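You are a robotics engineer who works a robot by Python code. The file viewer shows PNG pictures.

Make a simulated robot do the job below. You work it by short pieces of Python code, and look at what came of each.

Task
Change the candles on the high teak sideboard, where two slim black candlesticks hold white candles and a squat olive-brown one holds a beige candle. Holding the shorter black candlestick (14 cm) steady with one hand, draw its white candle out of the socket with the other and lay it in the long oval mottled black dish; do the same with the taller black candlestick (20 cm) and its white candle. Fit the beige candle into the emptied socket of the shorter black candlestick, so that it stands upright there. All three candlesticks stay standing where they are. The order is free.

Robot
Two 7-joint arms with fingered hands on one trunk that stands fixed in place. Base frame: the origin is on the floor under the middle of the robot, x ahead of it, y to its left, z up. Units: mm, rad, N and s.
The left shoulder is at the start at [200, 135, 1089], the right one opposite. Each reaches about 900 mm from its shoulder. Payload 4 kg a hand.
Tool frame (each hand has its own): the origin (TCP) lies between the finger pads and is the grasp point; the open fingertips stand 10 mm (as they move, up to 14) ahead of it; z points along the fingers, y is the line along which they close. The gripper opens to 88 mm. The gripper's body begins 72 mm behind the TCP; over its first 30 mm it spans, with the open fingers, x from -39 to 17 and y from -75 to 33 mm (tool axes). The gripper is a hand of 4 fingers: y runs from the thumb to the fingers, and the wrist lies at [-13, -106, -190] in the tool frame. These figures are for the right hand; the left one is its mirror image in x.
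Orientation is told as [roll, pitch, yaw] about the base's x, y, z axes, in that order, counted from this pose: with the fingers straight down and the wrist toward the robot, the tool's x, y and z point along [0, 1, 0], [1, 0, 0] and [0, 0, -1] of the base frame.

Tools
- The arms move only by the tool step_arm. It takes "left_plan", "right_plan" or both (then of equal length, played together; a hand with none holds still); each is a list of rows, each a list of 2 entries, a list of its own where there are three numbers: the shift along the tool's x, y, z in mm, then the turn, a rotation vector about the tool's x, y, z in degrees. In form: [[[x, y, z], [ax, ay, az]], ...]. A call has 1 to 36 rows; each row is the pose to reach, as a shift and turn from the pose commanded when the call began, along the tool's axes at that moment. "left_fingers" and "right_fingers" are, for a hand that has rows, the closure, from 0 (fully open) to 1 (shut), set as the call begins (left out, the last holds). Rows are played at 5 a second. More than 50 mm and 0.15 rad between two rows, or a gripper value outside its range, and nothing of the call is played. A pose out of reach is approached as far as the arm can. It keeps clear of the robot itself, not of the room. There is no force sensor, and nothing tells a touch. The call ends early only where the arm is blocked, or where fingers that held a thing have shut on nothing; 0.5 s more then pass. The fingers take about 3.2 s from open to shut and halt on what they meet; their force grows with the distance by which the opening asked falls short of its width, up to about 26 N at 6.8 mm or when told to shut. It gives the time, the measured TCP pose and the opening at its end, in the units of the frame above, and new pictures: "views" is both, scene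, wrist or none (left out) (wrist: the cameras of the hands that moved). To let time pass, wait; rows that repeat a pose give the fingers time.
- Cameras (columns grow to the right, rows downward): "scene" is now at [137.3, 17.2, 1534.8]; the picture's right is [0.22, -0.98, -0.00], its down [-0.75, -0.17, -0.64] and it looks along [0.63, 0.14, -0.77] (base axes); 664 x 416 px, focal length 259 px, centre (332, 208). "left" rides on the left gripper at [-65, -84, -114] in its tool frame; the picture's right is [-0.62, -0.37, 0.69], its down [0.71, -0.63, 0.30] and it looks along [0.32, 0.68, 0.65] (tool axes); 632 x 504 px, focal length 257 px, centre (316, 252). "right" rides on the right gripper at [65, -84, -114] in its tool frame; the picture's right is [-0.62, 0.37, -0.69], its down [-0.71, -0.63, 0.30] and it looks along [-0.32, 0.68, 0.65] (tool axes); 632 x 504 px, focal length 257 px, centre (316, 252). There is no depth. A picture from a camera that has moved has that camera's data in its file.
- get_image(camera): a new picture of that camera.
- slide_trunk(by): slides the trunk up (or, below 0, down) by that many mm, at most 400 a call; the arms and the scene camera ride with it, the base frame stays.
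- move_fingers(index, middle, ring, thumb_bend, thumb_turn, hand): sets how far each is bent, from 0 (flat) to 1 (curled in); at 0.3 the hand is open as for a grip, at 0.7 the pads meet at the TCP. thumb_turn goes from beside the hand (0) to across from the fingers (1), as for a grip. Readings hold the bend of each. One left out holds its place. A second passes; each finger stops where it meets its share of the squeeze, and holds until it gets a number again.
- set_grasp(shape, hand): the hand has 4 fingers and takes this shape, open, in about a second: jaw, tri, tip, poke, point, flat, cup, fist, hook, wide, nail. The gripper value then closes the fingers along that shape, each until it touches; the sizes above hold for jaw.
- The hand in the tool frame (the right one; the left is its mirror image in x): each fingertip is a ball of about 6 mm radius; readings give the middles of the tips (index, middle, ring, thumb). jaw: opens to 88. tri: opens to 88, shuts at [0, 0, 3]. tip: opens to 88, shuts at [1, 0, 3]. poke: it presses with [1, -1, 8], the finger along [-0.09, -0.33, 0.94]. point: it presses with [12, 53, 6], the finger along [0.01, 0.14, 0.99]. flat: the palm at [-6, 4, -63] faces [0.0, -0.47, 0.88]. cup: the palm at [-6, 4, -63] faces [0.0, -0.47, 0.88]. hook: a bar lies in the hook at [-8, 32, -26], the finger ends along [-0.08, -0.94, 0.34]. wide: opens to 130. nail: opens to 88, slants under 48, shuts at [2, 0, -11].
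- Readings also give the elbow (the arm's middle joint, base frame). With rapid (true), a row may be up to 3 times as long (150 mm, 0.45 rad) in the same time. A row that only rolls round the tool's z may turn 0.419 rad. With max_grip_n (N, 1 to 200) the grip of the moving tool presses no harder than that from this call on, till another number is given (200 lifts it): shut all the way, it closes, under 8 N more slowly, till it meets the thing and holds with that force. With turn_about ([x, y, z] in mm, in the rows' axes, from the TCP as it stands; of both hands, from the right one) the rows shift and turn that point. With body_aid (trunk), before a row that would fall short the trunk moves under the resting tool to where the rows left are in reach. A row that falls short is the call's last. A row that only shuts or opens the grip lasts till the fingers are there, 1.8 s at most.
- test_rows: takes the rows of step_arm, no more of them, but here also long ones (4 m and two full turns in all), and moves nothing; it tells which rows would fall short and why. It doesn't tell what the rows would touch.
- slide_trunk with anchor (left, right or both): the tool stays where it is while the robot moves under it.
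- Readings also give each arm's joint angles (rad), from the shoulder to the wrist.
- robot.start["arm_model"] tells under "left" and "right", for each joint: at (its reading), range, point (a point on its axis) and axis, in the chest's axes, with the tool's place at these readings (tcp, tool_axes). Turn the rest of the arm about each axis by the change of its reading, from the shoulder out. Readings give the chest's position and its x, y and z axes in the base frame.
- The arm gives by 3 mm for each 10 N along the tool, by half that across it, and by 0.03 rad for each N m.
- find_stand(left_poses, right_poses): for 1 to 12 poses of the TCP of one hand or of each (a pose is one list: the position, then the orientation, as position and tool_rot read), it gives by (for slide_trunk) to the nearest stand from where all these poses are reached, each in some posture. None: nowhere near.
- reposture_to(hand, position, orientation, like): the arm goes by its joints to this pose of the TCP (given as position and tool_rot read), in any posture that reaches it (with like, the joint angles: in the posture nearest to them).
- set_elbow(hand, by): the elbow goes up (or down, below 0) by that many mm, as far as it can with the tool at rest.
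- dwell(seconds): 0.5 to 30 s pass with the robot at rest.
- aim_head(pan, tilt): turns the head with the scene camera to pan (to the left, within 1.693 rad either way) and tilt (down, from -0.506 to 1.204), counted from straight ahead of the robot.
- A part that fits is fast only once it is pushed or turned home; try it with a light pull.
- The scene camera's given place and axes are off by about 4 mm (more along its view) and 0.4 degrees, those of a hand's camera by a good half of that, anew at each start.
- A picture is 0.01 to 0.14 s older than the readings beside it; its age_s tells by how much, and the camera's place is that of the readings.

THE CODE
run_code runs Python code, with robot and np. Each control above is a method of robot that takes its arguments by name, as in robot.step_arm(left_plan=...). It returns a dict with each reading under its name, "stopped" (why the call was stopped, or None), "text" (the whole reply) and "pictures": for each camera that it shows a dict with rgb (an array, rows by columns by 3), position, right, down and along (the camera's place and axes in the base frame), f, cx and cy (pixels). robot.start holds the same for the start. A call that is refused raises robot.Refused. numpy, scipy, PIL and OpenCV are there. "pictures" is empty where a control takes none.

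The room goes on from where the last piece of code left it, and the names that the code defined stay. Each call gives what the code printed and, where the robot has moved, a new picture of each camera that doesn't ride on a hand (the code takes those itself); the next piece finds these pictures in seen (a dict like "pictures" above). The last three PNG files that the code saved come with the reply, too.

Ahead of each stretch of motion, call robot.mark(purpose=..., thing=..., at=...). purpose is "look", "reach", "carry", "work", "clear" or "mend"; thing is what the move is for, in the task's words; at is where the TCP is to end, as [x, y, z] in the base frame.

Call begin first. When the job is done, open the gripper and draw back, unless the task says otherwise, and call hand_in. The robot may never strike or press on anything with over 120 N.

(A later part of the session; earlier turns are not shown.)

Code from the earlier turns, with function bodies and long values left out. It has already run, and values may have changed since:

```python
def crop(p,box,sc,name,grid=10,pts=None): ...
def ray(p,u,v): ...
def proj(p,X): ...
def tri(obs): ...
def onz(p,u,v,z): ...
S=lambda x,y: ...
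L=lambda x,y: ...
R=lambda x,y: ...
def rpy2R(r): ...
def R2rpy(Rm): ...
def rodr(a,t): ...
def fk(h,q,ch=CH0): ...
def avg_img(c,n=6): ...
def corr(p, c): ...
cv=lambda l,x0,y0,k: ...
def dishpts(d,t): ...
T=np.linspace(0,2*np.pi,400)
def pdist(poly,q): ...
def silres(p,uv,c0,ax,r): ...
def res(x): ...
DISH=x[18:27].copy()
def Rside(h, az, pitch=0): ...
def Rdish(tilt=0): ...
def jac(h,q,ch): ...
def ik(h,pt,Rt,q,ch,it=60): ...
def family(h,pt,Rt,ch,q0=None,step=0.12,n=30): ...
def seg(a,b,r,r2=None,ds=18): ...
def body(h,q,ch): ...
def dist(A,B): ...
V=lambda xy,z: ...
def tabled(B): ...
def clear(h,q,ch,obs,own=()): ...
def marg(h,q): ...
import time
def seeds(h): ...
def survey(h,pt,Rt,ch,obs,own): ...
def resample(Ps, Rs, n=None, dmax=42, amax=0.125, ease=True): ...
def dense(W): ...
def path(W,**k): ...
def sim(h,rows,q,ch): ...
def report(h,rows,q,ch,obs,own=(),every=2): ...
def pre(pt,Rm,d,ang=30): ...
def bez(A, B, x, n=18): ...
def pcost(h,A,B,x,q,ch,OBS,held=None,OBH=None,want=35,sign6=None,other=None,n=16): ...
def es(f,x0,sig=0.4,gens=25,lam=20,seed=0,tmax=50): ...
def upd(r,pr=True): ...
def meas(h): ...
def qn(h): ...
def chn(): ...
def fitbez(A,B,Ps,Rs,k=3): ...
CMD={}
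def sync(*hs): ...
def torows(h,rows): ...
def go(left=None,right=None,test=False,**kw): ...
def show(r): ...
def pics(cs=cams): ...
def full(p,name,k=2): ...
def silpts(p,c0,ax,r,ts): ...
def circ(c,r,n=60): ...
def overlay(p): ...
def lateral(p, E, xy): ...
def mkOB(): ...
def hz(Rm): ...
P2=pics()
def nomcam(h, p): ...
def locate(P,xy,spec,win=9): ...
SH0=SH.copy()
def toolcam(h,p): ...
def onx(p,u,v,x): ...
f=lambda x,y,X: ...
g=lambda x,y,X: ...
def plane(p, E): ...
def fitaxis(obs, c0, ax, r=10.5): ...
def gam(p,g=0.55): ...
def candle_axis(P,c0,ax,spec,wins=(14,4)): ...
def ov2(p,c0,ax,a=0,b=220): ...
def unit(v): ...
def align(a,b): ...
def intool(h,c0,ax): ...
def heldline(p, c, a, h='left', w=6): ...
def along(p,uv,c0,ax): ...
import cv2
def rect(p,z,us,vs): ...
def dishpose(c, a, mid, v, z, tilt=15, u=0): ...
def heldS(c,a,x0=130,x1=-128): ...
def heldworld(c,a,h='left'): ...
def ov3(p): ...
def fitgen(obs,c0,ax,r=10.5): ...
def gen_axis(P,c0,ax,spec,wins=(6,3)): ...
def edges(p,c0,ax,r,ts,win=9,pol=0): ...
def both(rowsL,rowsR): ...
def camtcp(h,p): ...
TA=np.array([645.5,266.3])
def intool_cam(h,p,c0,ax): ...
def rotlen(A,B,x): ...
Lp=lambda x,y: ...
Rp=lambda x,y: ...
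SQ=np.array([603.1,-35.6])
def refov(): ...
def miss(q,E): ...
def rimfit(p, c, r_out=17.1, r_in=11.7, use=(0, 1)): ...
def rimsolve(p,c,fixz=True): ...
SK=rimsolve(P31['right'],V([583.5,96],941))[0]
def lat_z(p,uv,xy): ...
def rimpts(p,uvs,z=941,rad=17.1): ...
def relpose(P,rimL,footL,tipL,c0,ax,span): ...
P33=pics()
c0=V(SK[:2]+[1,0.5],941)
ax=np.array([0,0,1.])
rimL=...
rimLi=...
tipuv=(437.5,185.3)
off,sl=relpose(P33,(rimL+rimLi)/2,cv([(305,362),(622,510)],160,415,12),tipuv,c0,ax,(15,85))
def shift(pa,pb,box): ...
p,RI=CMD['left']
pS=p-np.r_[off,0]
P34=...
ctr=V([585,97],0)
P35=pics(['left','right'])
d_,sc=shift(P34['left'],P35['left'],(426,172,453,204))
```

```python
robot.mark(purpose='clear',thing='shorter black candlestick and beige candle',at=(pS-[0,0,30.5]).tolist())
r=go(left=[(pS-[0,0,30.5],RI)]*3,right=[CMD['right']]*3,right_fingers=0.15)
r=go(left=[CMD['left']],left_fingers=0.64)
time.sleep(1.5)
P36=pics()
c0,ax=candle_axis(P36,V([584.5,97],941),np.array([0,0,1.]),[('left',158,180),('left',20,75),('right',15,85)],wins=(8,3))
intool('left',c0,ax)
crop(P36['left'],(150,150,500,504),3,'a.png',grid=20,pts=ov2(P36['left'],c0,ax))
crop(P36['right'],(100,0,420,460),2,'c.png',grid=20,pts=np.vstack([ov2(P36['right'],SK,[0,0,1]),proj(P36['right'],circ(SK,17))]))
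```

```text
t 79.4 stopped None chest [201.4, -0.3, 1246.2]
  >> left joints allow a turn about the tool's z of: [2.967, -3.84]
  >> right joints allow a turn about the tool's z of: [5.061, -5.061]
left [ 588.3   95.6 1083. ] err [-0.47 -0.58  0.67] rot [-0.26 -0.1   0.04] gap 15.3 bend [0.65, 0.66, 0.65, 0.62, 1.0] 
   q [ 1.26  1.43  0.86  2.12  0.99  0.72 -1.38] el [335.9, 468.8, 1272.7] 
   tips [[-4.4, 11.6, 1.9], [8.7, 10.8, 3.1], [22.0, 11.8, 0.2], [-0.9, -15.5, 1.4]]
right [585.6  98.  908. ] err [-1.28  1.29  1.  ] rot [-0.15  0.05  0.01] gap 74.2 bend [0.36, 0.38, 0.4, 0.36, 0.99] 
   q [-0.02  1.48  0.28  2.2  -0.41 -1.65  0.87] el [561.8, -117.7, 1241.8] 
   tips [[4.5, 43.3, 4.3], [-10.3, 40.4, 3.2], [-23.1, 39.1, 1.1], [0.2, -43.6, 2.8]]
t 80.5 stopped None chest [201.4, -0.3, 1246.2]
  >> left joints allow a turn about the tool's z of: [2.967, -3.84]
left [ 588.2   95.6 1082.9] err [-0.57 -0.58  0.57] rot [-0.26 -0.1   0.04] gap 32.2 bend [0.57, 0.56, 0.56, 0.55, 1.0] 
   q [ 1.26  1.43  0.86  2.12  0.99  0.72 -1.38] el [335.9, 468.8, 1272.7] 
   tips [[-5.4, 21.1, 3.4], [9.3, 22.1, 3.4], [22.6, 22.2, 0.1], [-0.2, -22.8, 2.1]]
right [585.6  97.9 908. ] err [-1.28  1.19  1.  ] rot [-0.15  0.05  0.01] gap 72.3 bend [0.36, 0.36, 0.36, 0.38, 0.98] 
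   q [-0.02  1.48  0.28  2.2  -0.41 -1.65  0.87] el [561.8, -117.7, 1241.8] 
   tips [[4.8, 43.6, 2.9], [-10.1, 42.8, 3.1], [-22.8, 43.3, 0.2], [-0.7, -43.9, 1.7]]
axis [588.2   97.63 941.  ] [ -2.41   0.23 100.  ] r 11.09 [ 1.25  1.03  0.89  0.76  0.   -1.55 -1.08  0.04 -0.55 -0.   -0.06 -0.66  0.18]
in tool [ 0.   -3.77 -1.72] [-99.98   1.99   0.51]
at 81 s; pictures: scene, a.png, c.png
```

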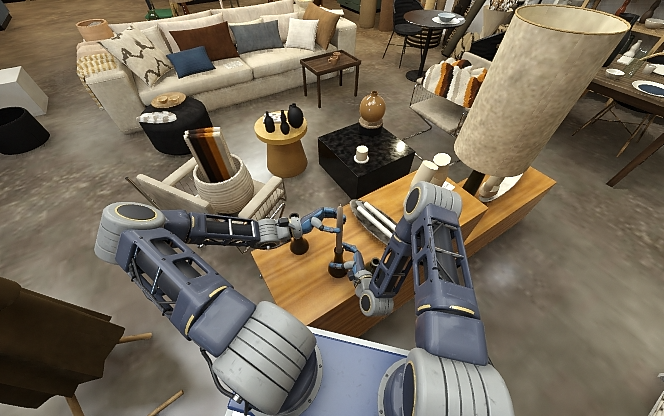

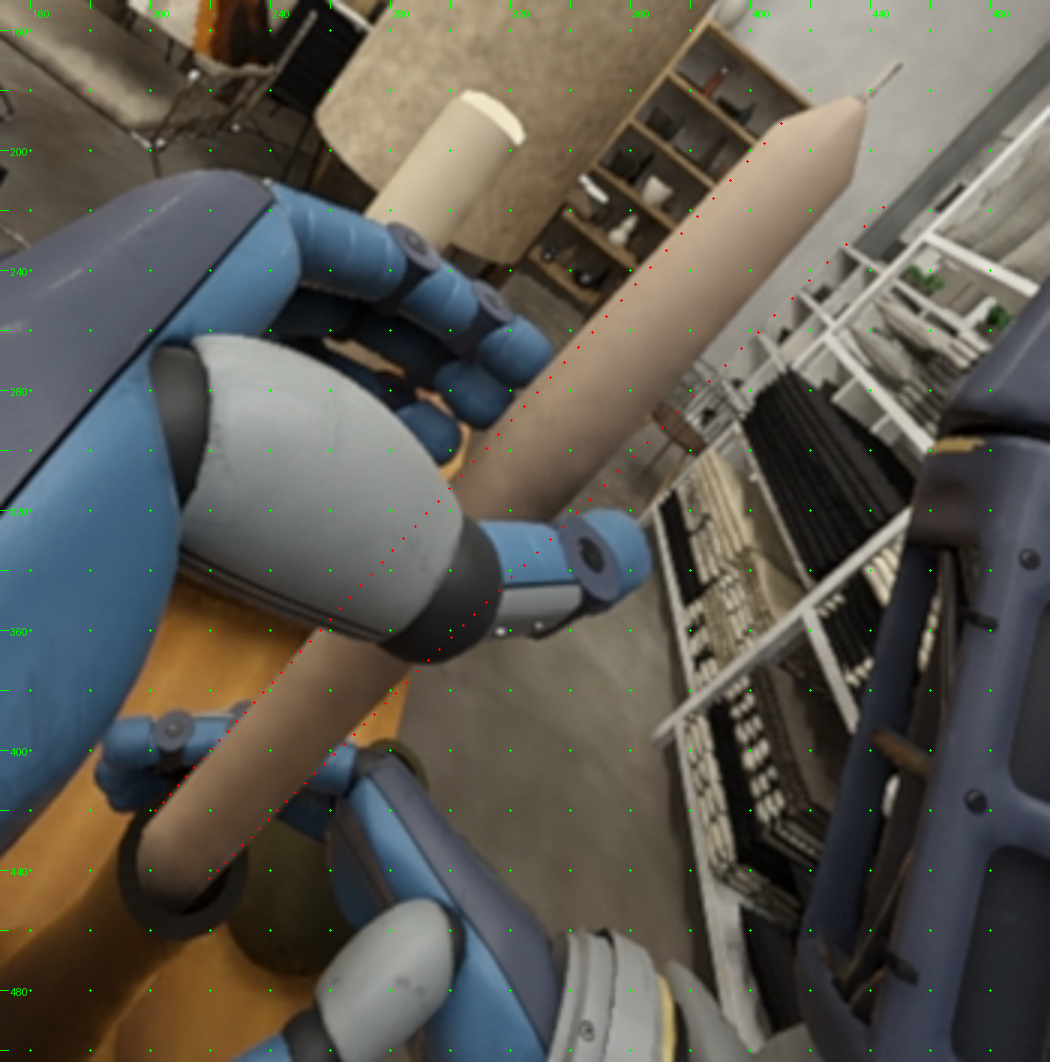

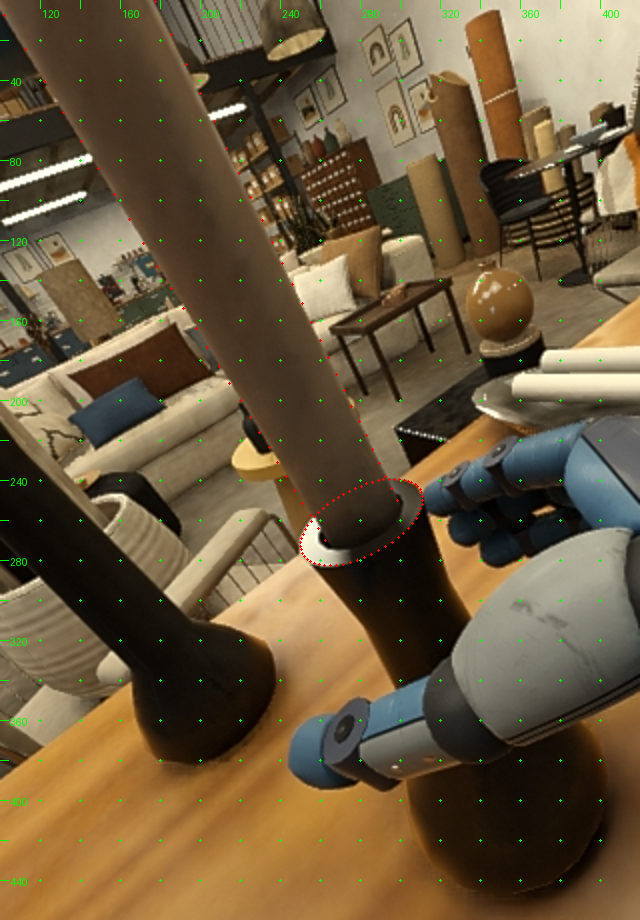

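```python
SH=np.array([584.5,97.]);mkOB()
pl,Rl=CMD['left'];pr,Rr=CMD['right']
rowsL=path([(pl,Rl),(pl-35*Rl[:,2],Rl),(pl-100*Rl[:,2]-25*Rl[:,1]+[0,0,25],Rl)],n=8)
rowsR=path([(pr,Rr),(pr-35*Rr[:,2],Rr),(pr-95*Rr[:,2]-40*Rr[:,1]+[0,0,8],Rside('right',80,20))],n=8)
obs=['shS','shC','taS','sqS','dish']
QL=report('left',rowsL,qn('left'),chn(),obs,every=1);QR=report('right',rowsR,qn('right'),chn(),obs,every=1)
ok=min(clear('right',q,chn(),obs)[0] for q in QR)>12 and min(marg('right',q) for q in QR)>0.08
if ok and go(rowsL,rowsR,test=True):
    robot.mark(purpose='clear',thing='beige candle and shorter black candlestick',at=rowsL[-1][0].tolist())
    r=go(rowsL,rowsR,left_fingers=0,right_fingers=0)
    time.sleep(2)
P37=pics()
def ovf(p): return np.vstack(silpts(p,V(SH,0),[0,0,1],10.5,np.arange(941,1150,6))+[proj(p,circ(V(xy,z),17)) for xy,z in((SH,941),(TA,1000),(SQ,881))]+[proj(p,dishpts(DISH,T[::4]))])
crop(P37['left'],(0,0,632,504),2,'a.png',grid=0,pts=ovf(P37['left']))
crop(P37['right'],(0,0,632,504),2,'b.png',grid=0,pts=ovf(P37['right']))
crop(P37['scene'],(260,150,450,320),6,'c.png',grid=0,pts=ovf(P37['scene']))
```

```text
0 [ 591.  103. 1082.] [ 1.26  1.42  0.85  2.09  0.98  0.75 -1.35] m0.47  (25, 'shC') el [ 338.  468. 1277.] wr [ 520.  308. 1066.]
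1 [ 594.  117. 1082.] [ 1.26  1.4   0.84  2.06  0.95  0.79 -1.31] m0.50  (30, 'shC') el [ 336.  468. 1283.] wr [ 523.  322. 1066.]
2 [ 595.  135. 1083.] [ 1.27  1.38  0.82  2.03  0.92  0.84 -1.27] m0.54  (42, 'shC') el [ 333.  469. 1290.] wr [ 524.  340. 1066.]
3 [ 594.  152. 1086.] [ 1.28  1.36  0.8   2.    0.9   0.89 -1.23] m0.56  (56, 'shC') el [ 327.  470. 1298.] wr [ 523.  358. 1069.]
4 [ 591.  169. 1091.] [ 1.3   1.33  0.79  1.99  0.88  0.93 -1.2 ] m0.58  (60, 'taS') el [ 320.  471. 1308.] wr [ 520.  374. 1075.]
5 [ 587.  185. 1099.] [ 1.32  1.3   0.78  1.97  0.86  0.97 -1.16] m0.59  (61, 'taS') el [ 313.  472. 1318.] wr [ 516.  390. 1082.]
6 [ 583.  195. 1104.] [ 1.34  1.28  0.78  1.97  0.85  1.   -1.15] m0.60  (65, 'taS') el [ 307.  472. 1324.] wr [ 512.  400. 1087.]
7 [ 581.  199. 1106.] [ 1.35  1.27  0.77  1.97  0.84  1.01 -1.14] m0.60  (67, 'taS') el [ 304.  472. 1327.] wr [ 511.  404. 1090.]
0 [586.  90. 909.] [-0.01  1.47  0.26  2.21 -0.43 -1.65  0.88] m0.36  (19, 'shS') el [ 563. -123. 1246.] wr [429. -51. 962.]
1 [582.  77. 914.] [ 0.01  1.46  0.24  2.24 -0.45 -1.67  0.88] m0.33  (23, 'sqS') el [ 563. -131. 1250.] wr [425. -64. 967.]
2 [575.  62. 921.] [ 0.03  1.45  0.21  2.28 -0.49 -1.7   0.88] m0.29  (22, 'sqS') el [ 563. -140. 1255.] wr [418. -79. 974.]
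3 [564.  49. 928.] [ 0.05  1.44  0.17  2.32 -0.54 -1.72  0.88] m0.24  (23, 'sqS') el [ 562. -147. 1259.] wr [409. -95. 981.]
4 [551.  39. 935.] [ 0.06  1.42  0.13  2.36 -0.61 -1.75  0.88] m0.20  (26, 'sqS') el [ 562. -152. 1263.] wr [ 401. -110.  988.]
5 [536.  30. 941.] [ 0.06  1.41  0.08  2.4  -0.68 -1.77  0.87] m0.17  (35, 'sqS') el [ 562. -155. 1267.] wr [ 393. -125.  994.]
6 [526.  26. 946.] [ 0.06  1.41  0.05  2.42 -0.73 -1.78  0.86] m0.14  (41, 'sqS') el [ 562. -157. 1268.] wr [ 388. -134.  999.]
7 [521.  24. 947.] [ 0.06  1.41  0.04  2.43 -0.75 -1.78  0.85] m0.13  (45, 'sqS') el [ 561. -157. 1269.] wr [ 385. -137. 1001.]
every row is in reach
t 82.5 stopped None chest [202.5, -0.1, 1248.7]
  >> left joints allow a turn about the tool's z of: [2.269, -2.967]
  >> right joints allow a turn about the tool's z of: [4.887, -4.538]
left [ 580.   198.9 1106.2] err [-1.46 -0.1  -0.19] rot [-0.26 -0.1   0.15] gap 81.5 bend [0.3, 0.3, 0.3, 0.36, 0.97] 
   q [ 1.35  1.28  0.77  1.98  0.84  1.01 -1.15] el [302.9, 475.6, 1328.7] 
   tips [[-5.3, 49.5, 2.5], [8.9, 49.7, 2.6], [22.7, 50.1, 0.1], [-0.2, -50.3, 1.1]]
right [521.2  23.5 947.7] err [-0.06 -0.67  0.21] rot [-0.4  -0.05 -0.08] gap 85.7 bend [0.31, 0.3, 0.3, 0.33, 0.97] 
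   q [ 0.11  1.41  0.07  2.43 -0.76 -1.75  0.81] el [561.3, -173.1, 1267.8] 
   tips [[5.4, 48.7, 2.5], [-9.3, 50.1, 3.3], [-24.1, 49.8, 0.1], [0.8, -49.3, 1.0]]
at 85 s; pictures: scene, a.png, b.png, c.png
```

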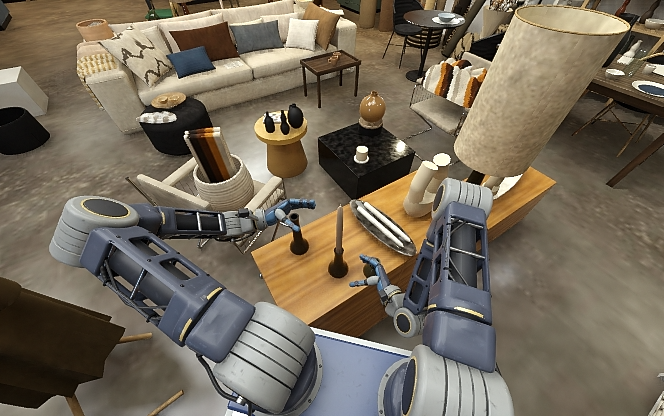

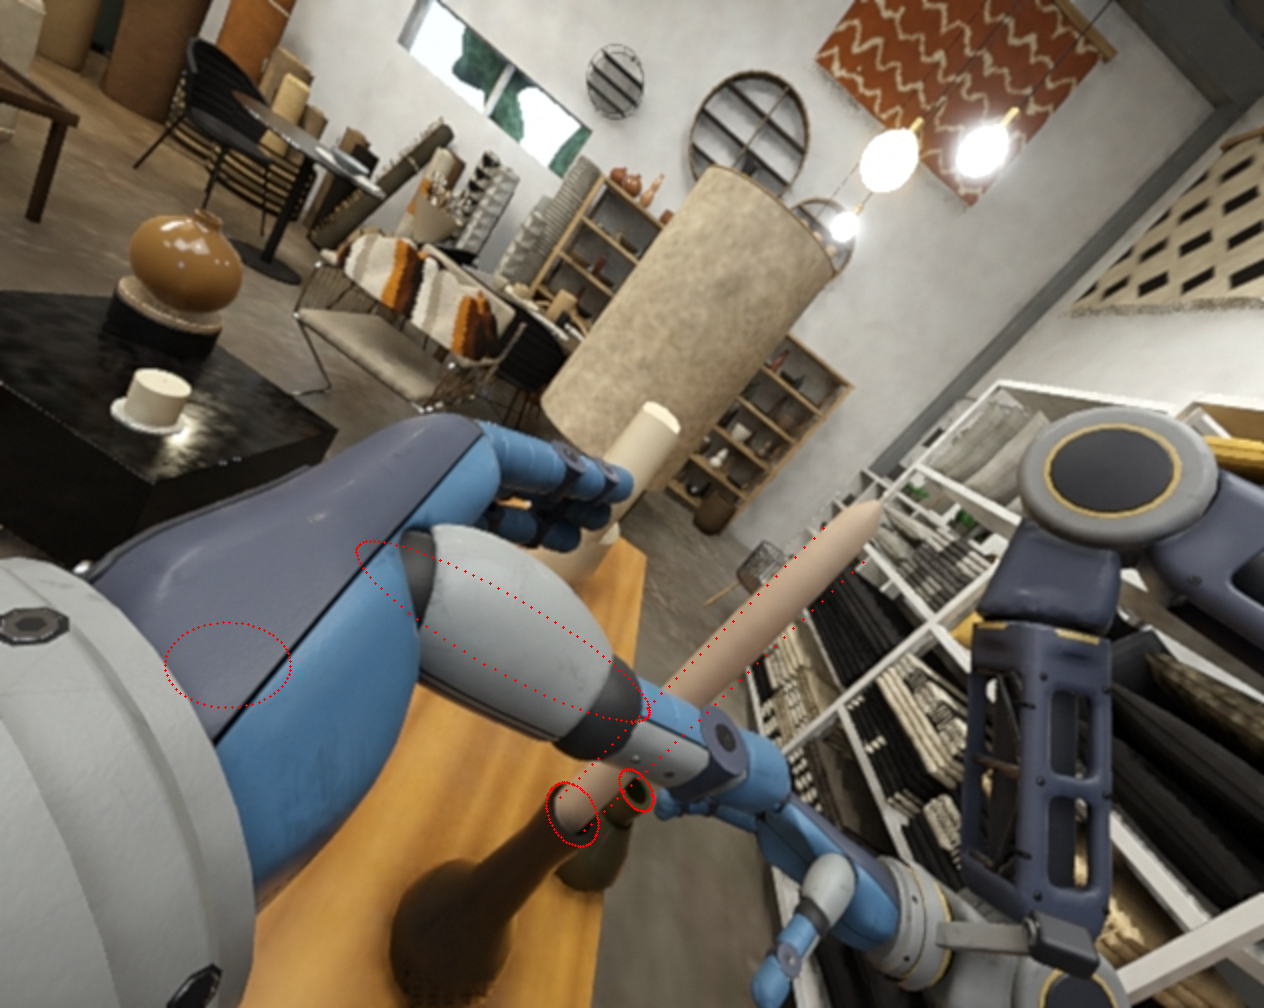

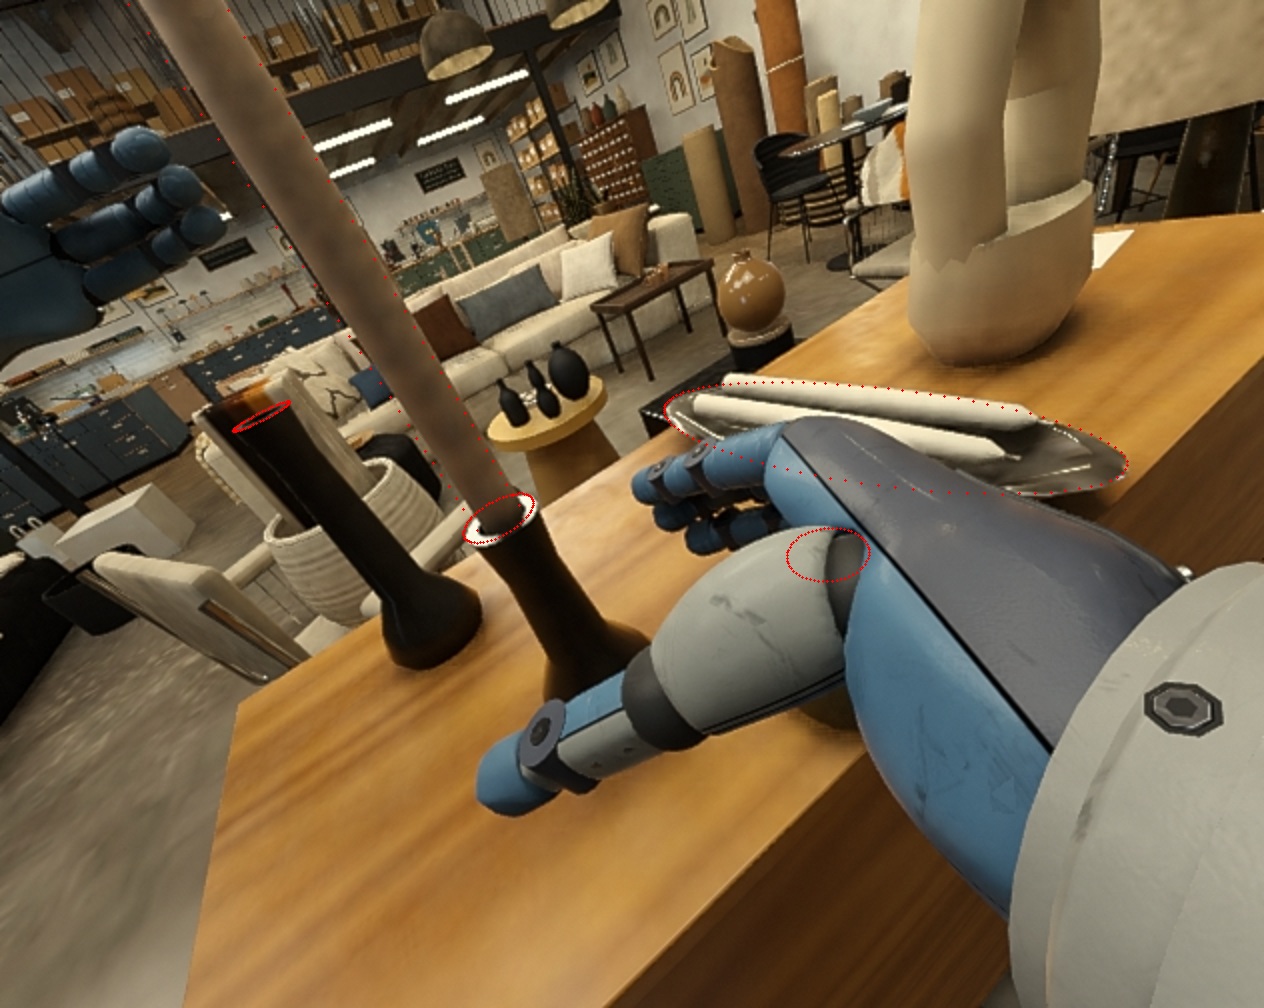

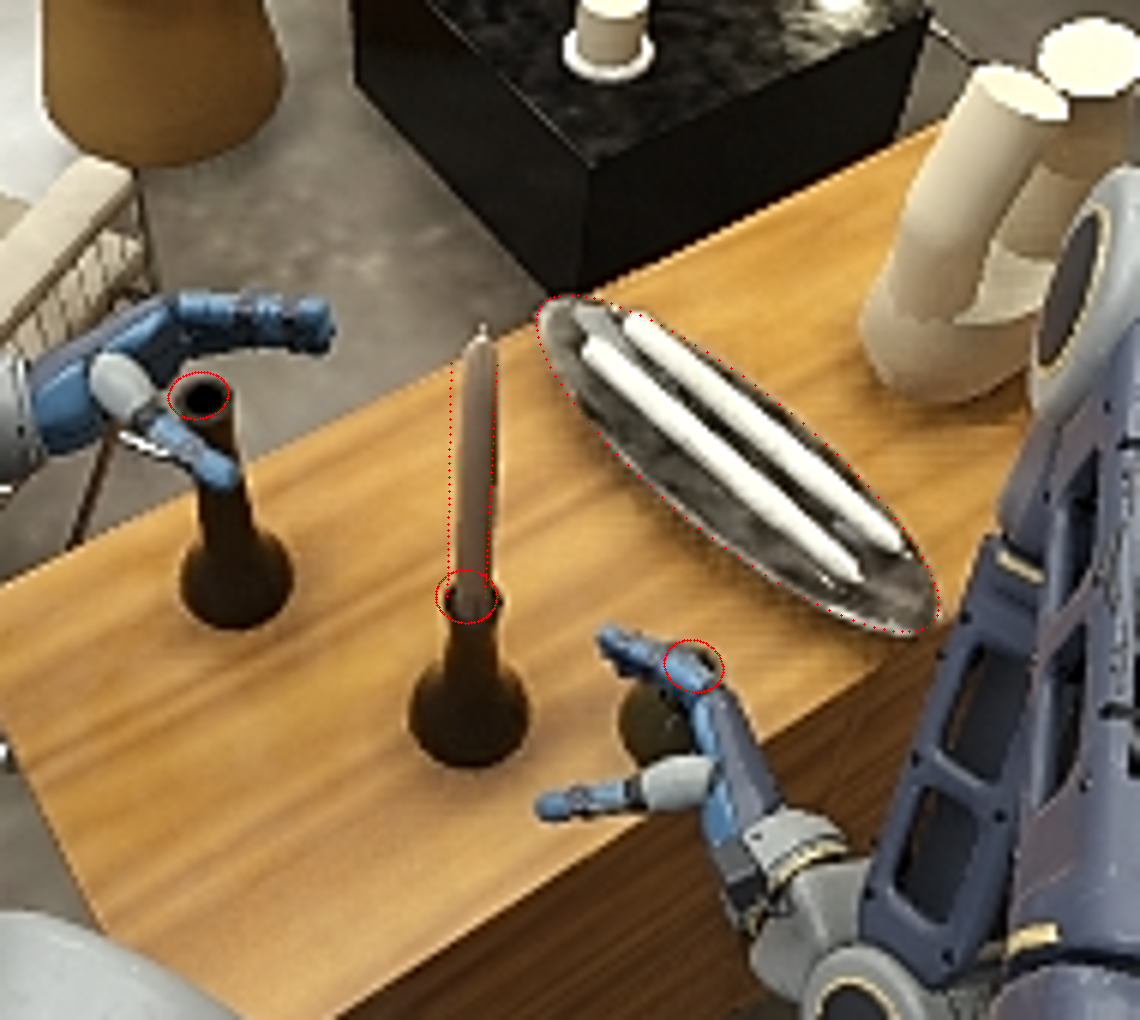

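```python
time.sleep(2.5)
P38=pics()
print('beige tip',shift(P37['left'],P38['left'],(420,238,452,275)),'white',shift(P37['right'],P38['right'],(470,195,530,235)),'white feet',shift(P37['right'],P38['right'],(340,182,385,212)))
E=edges(P38['right'],V(SH,0),[0,0,1],10.5,np.linspace(960,1090,60),5);print(lateral(P38['right'],E,SH))
print(lat_z(P38['left'],(880/2,502/2),SH),lat_z(P38['left'],(572/2,812/2),SH))
```

```text
beige tip (array([0, 0]), np.float32(0.99824804)) white (array([0, 0]), np.float32(0.9991466)) white feet (array([0, 0]), np.float32(0.99748397))
(array([-1.83, -1.38]), array([20.4 , 20.84]), array([-0.7 ,  0.72]))
(np.float64(1.7831979266738527), np.float64(1168.2201858116869), array([0.95, 0.3 ])) (np.float64(0.7737787732665383), np.float64(940.9185843342534), array([0.95, 0.3 ]))
at 87 s; pictures: none, as the robot has not moved
```

Request:
hand_in()

```text
Handed in.
```

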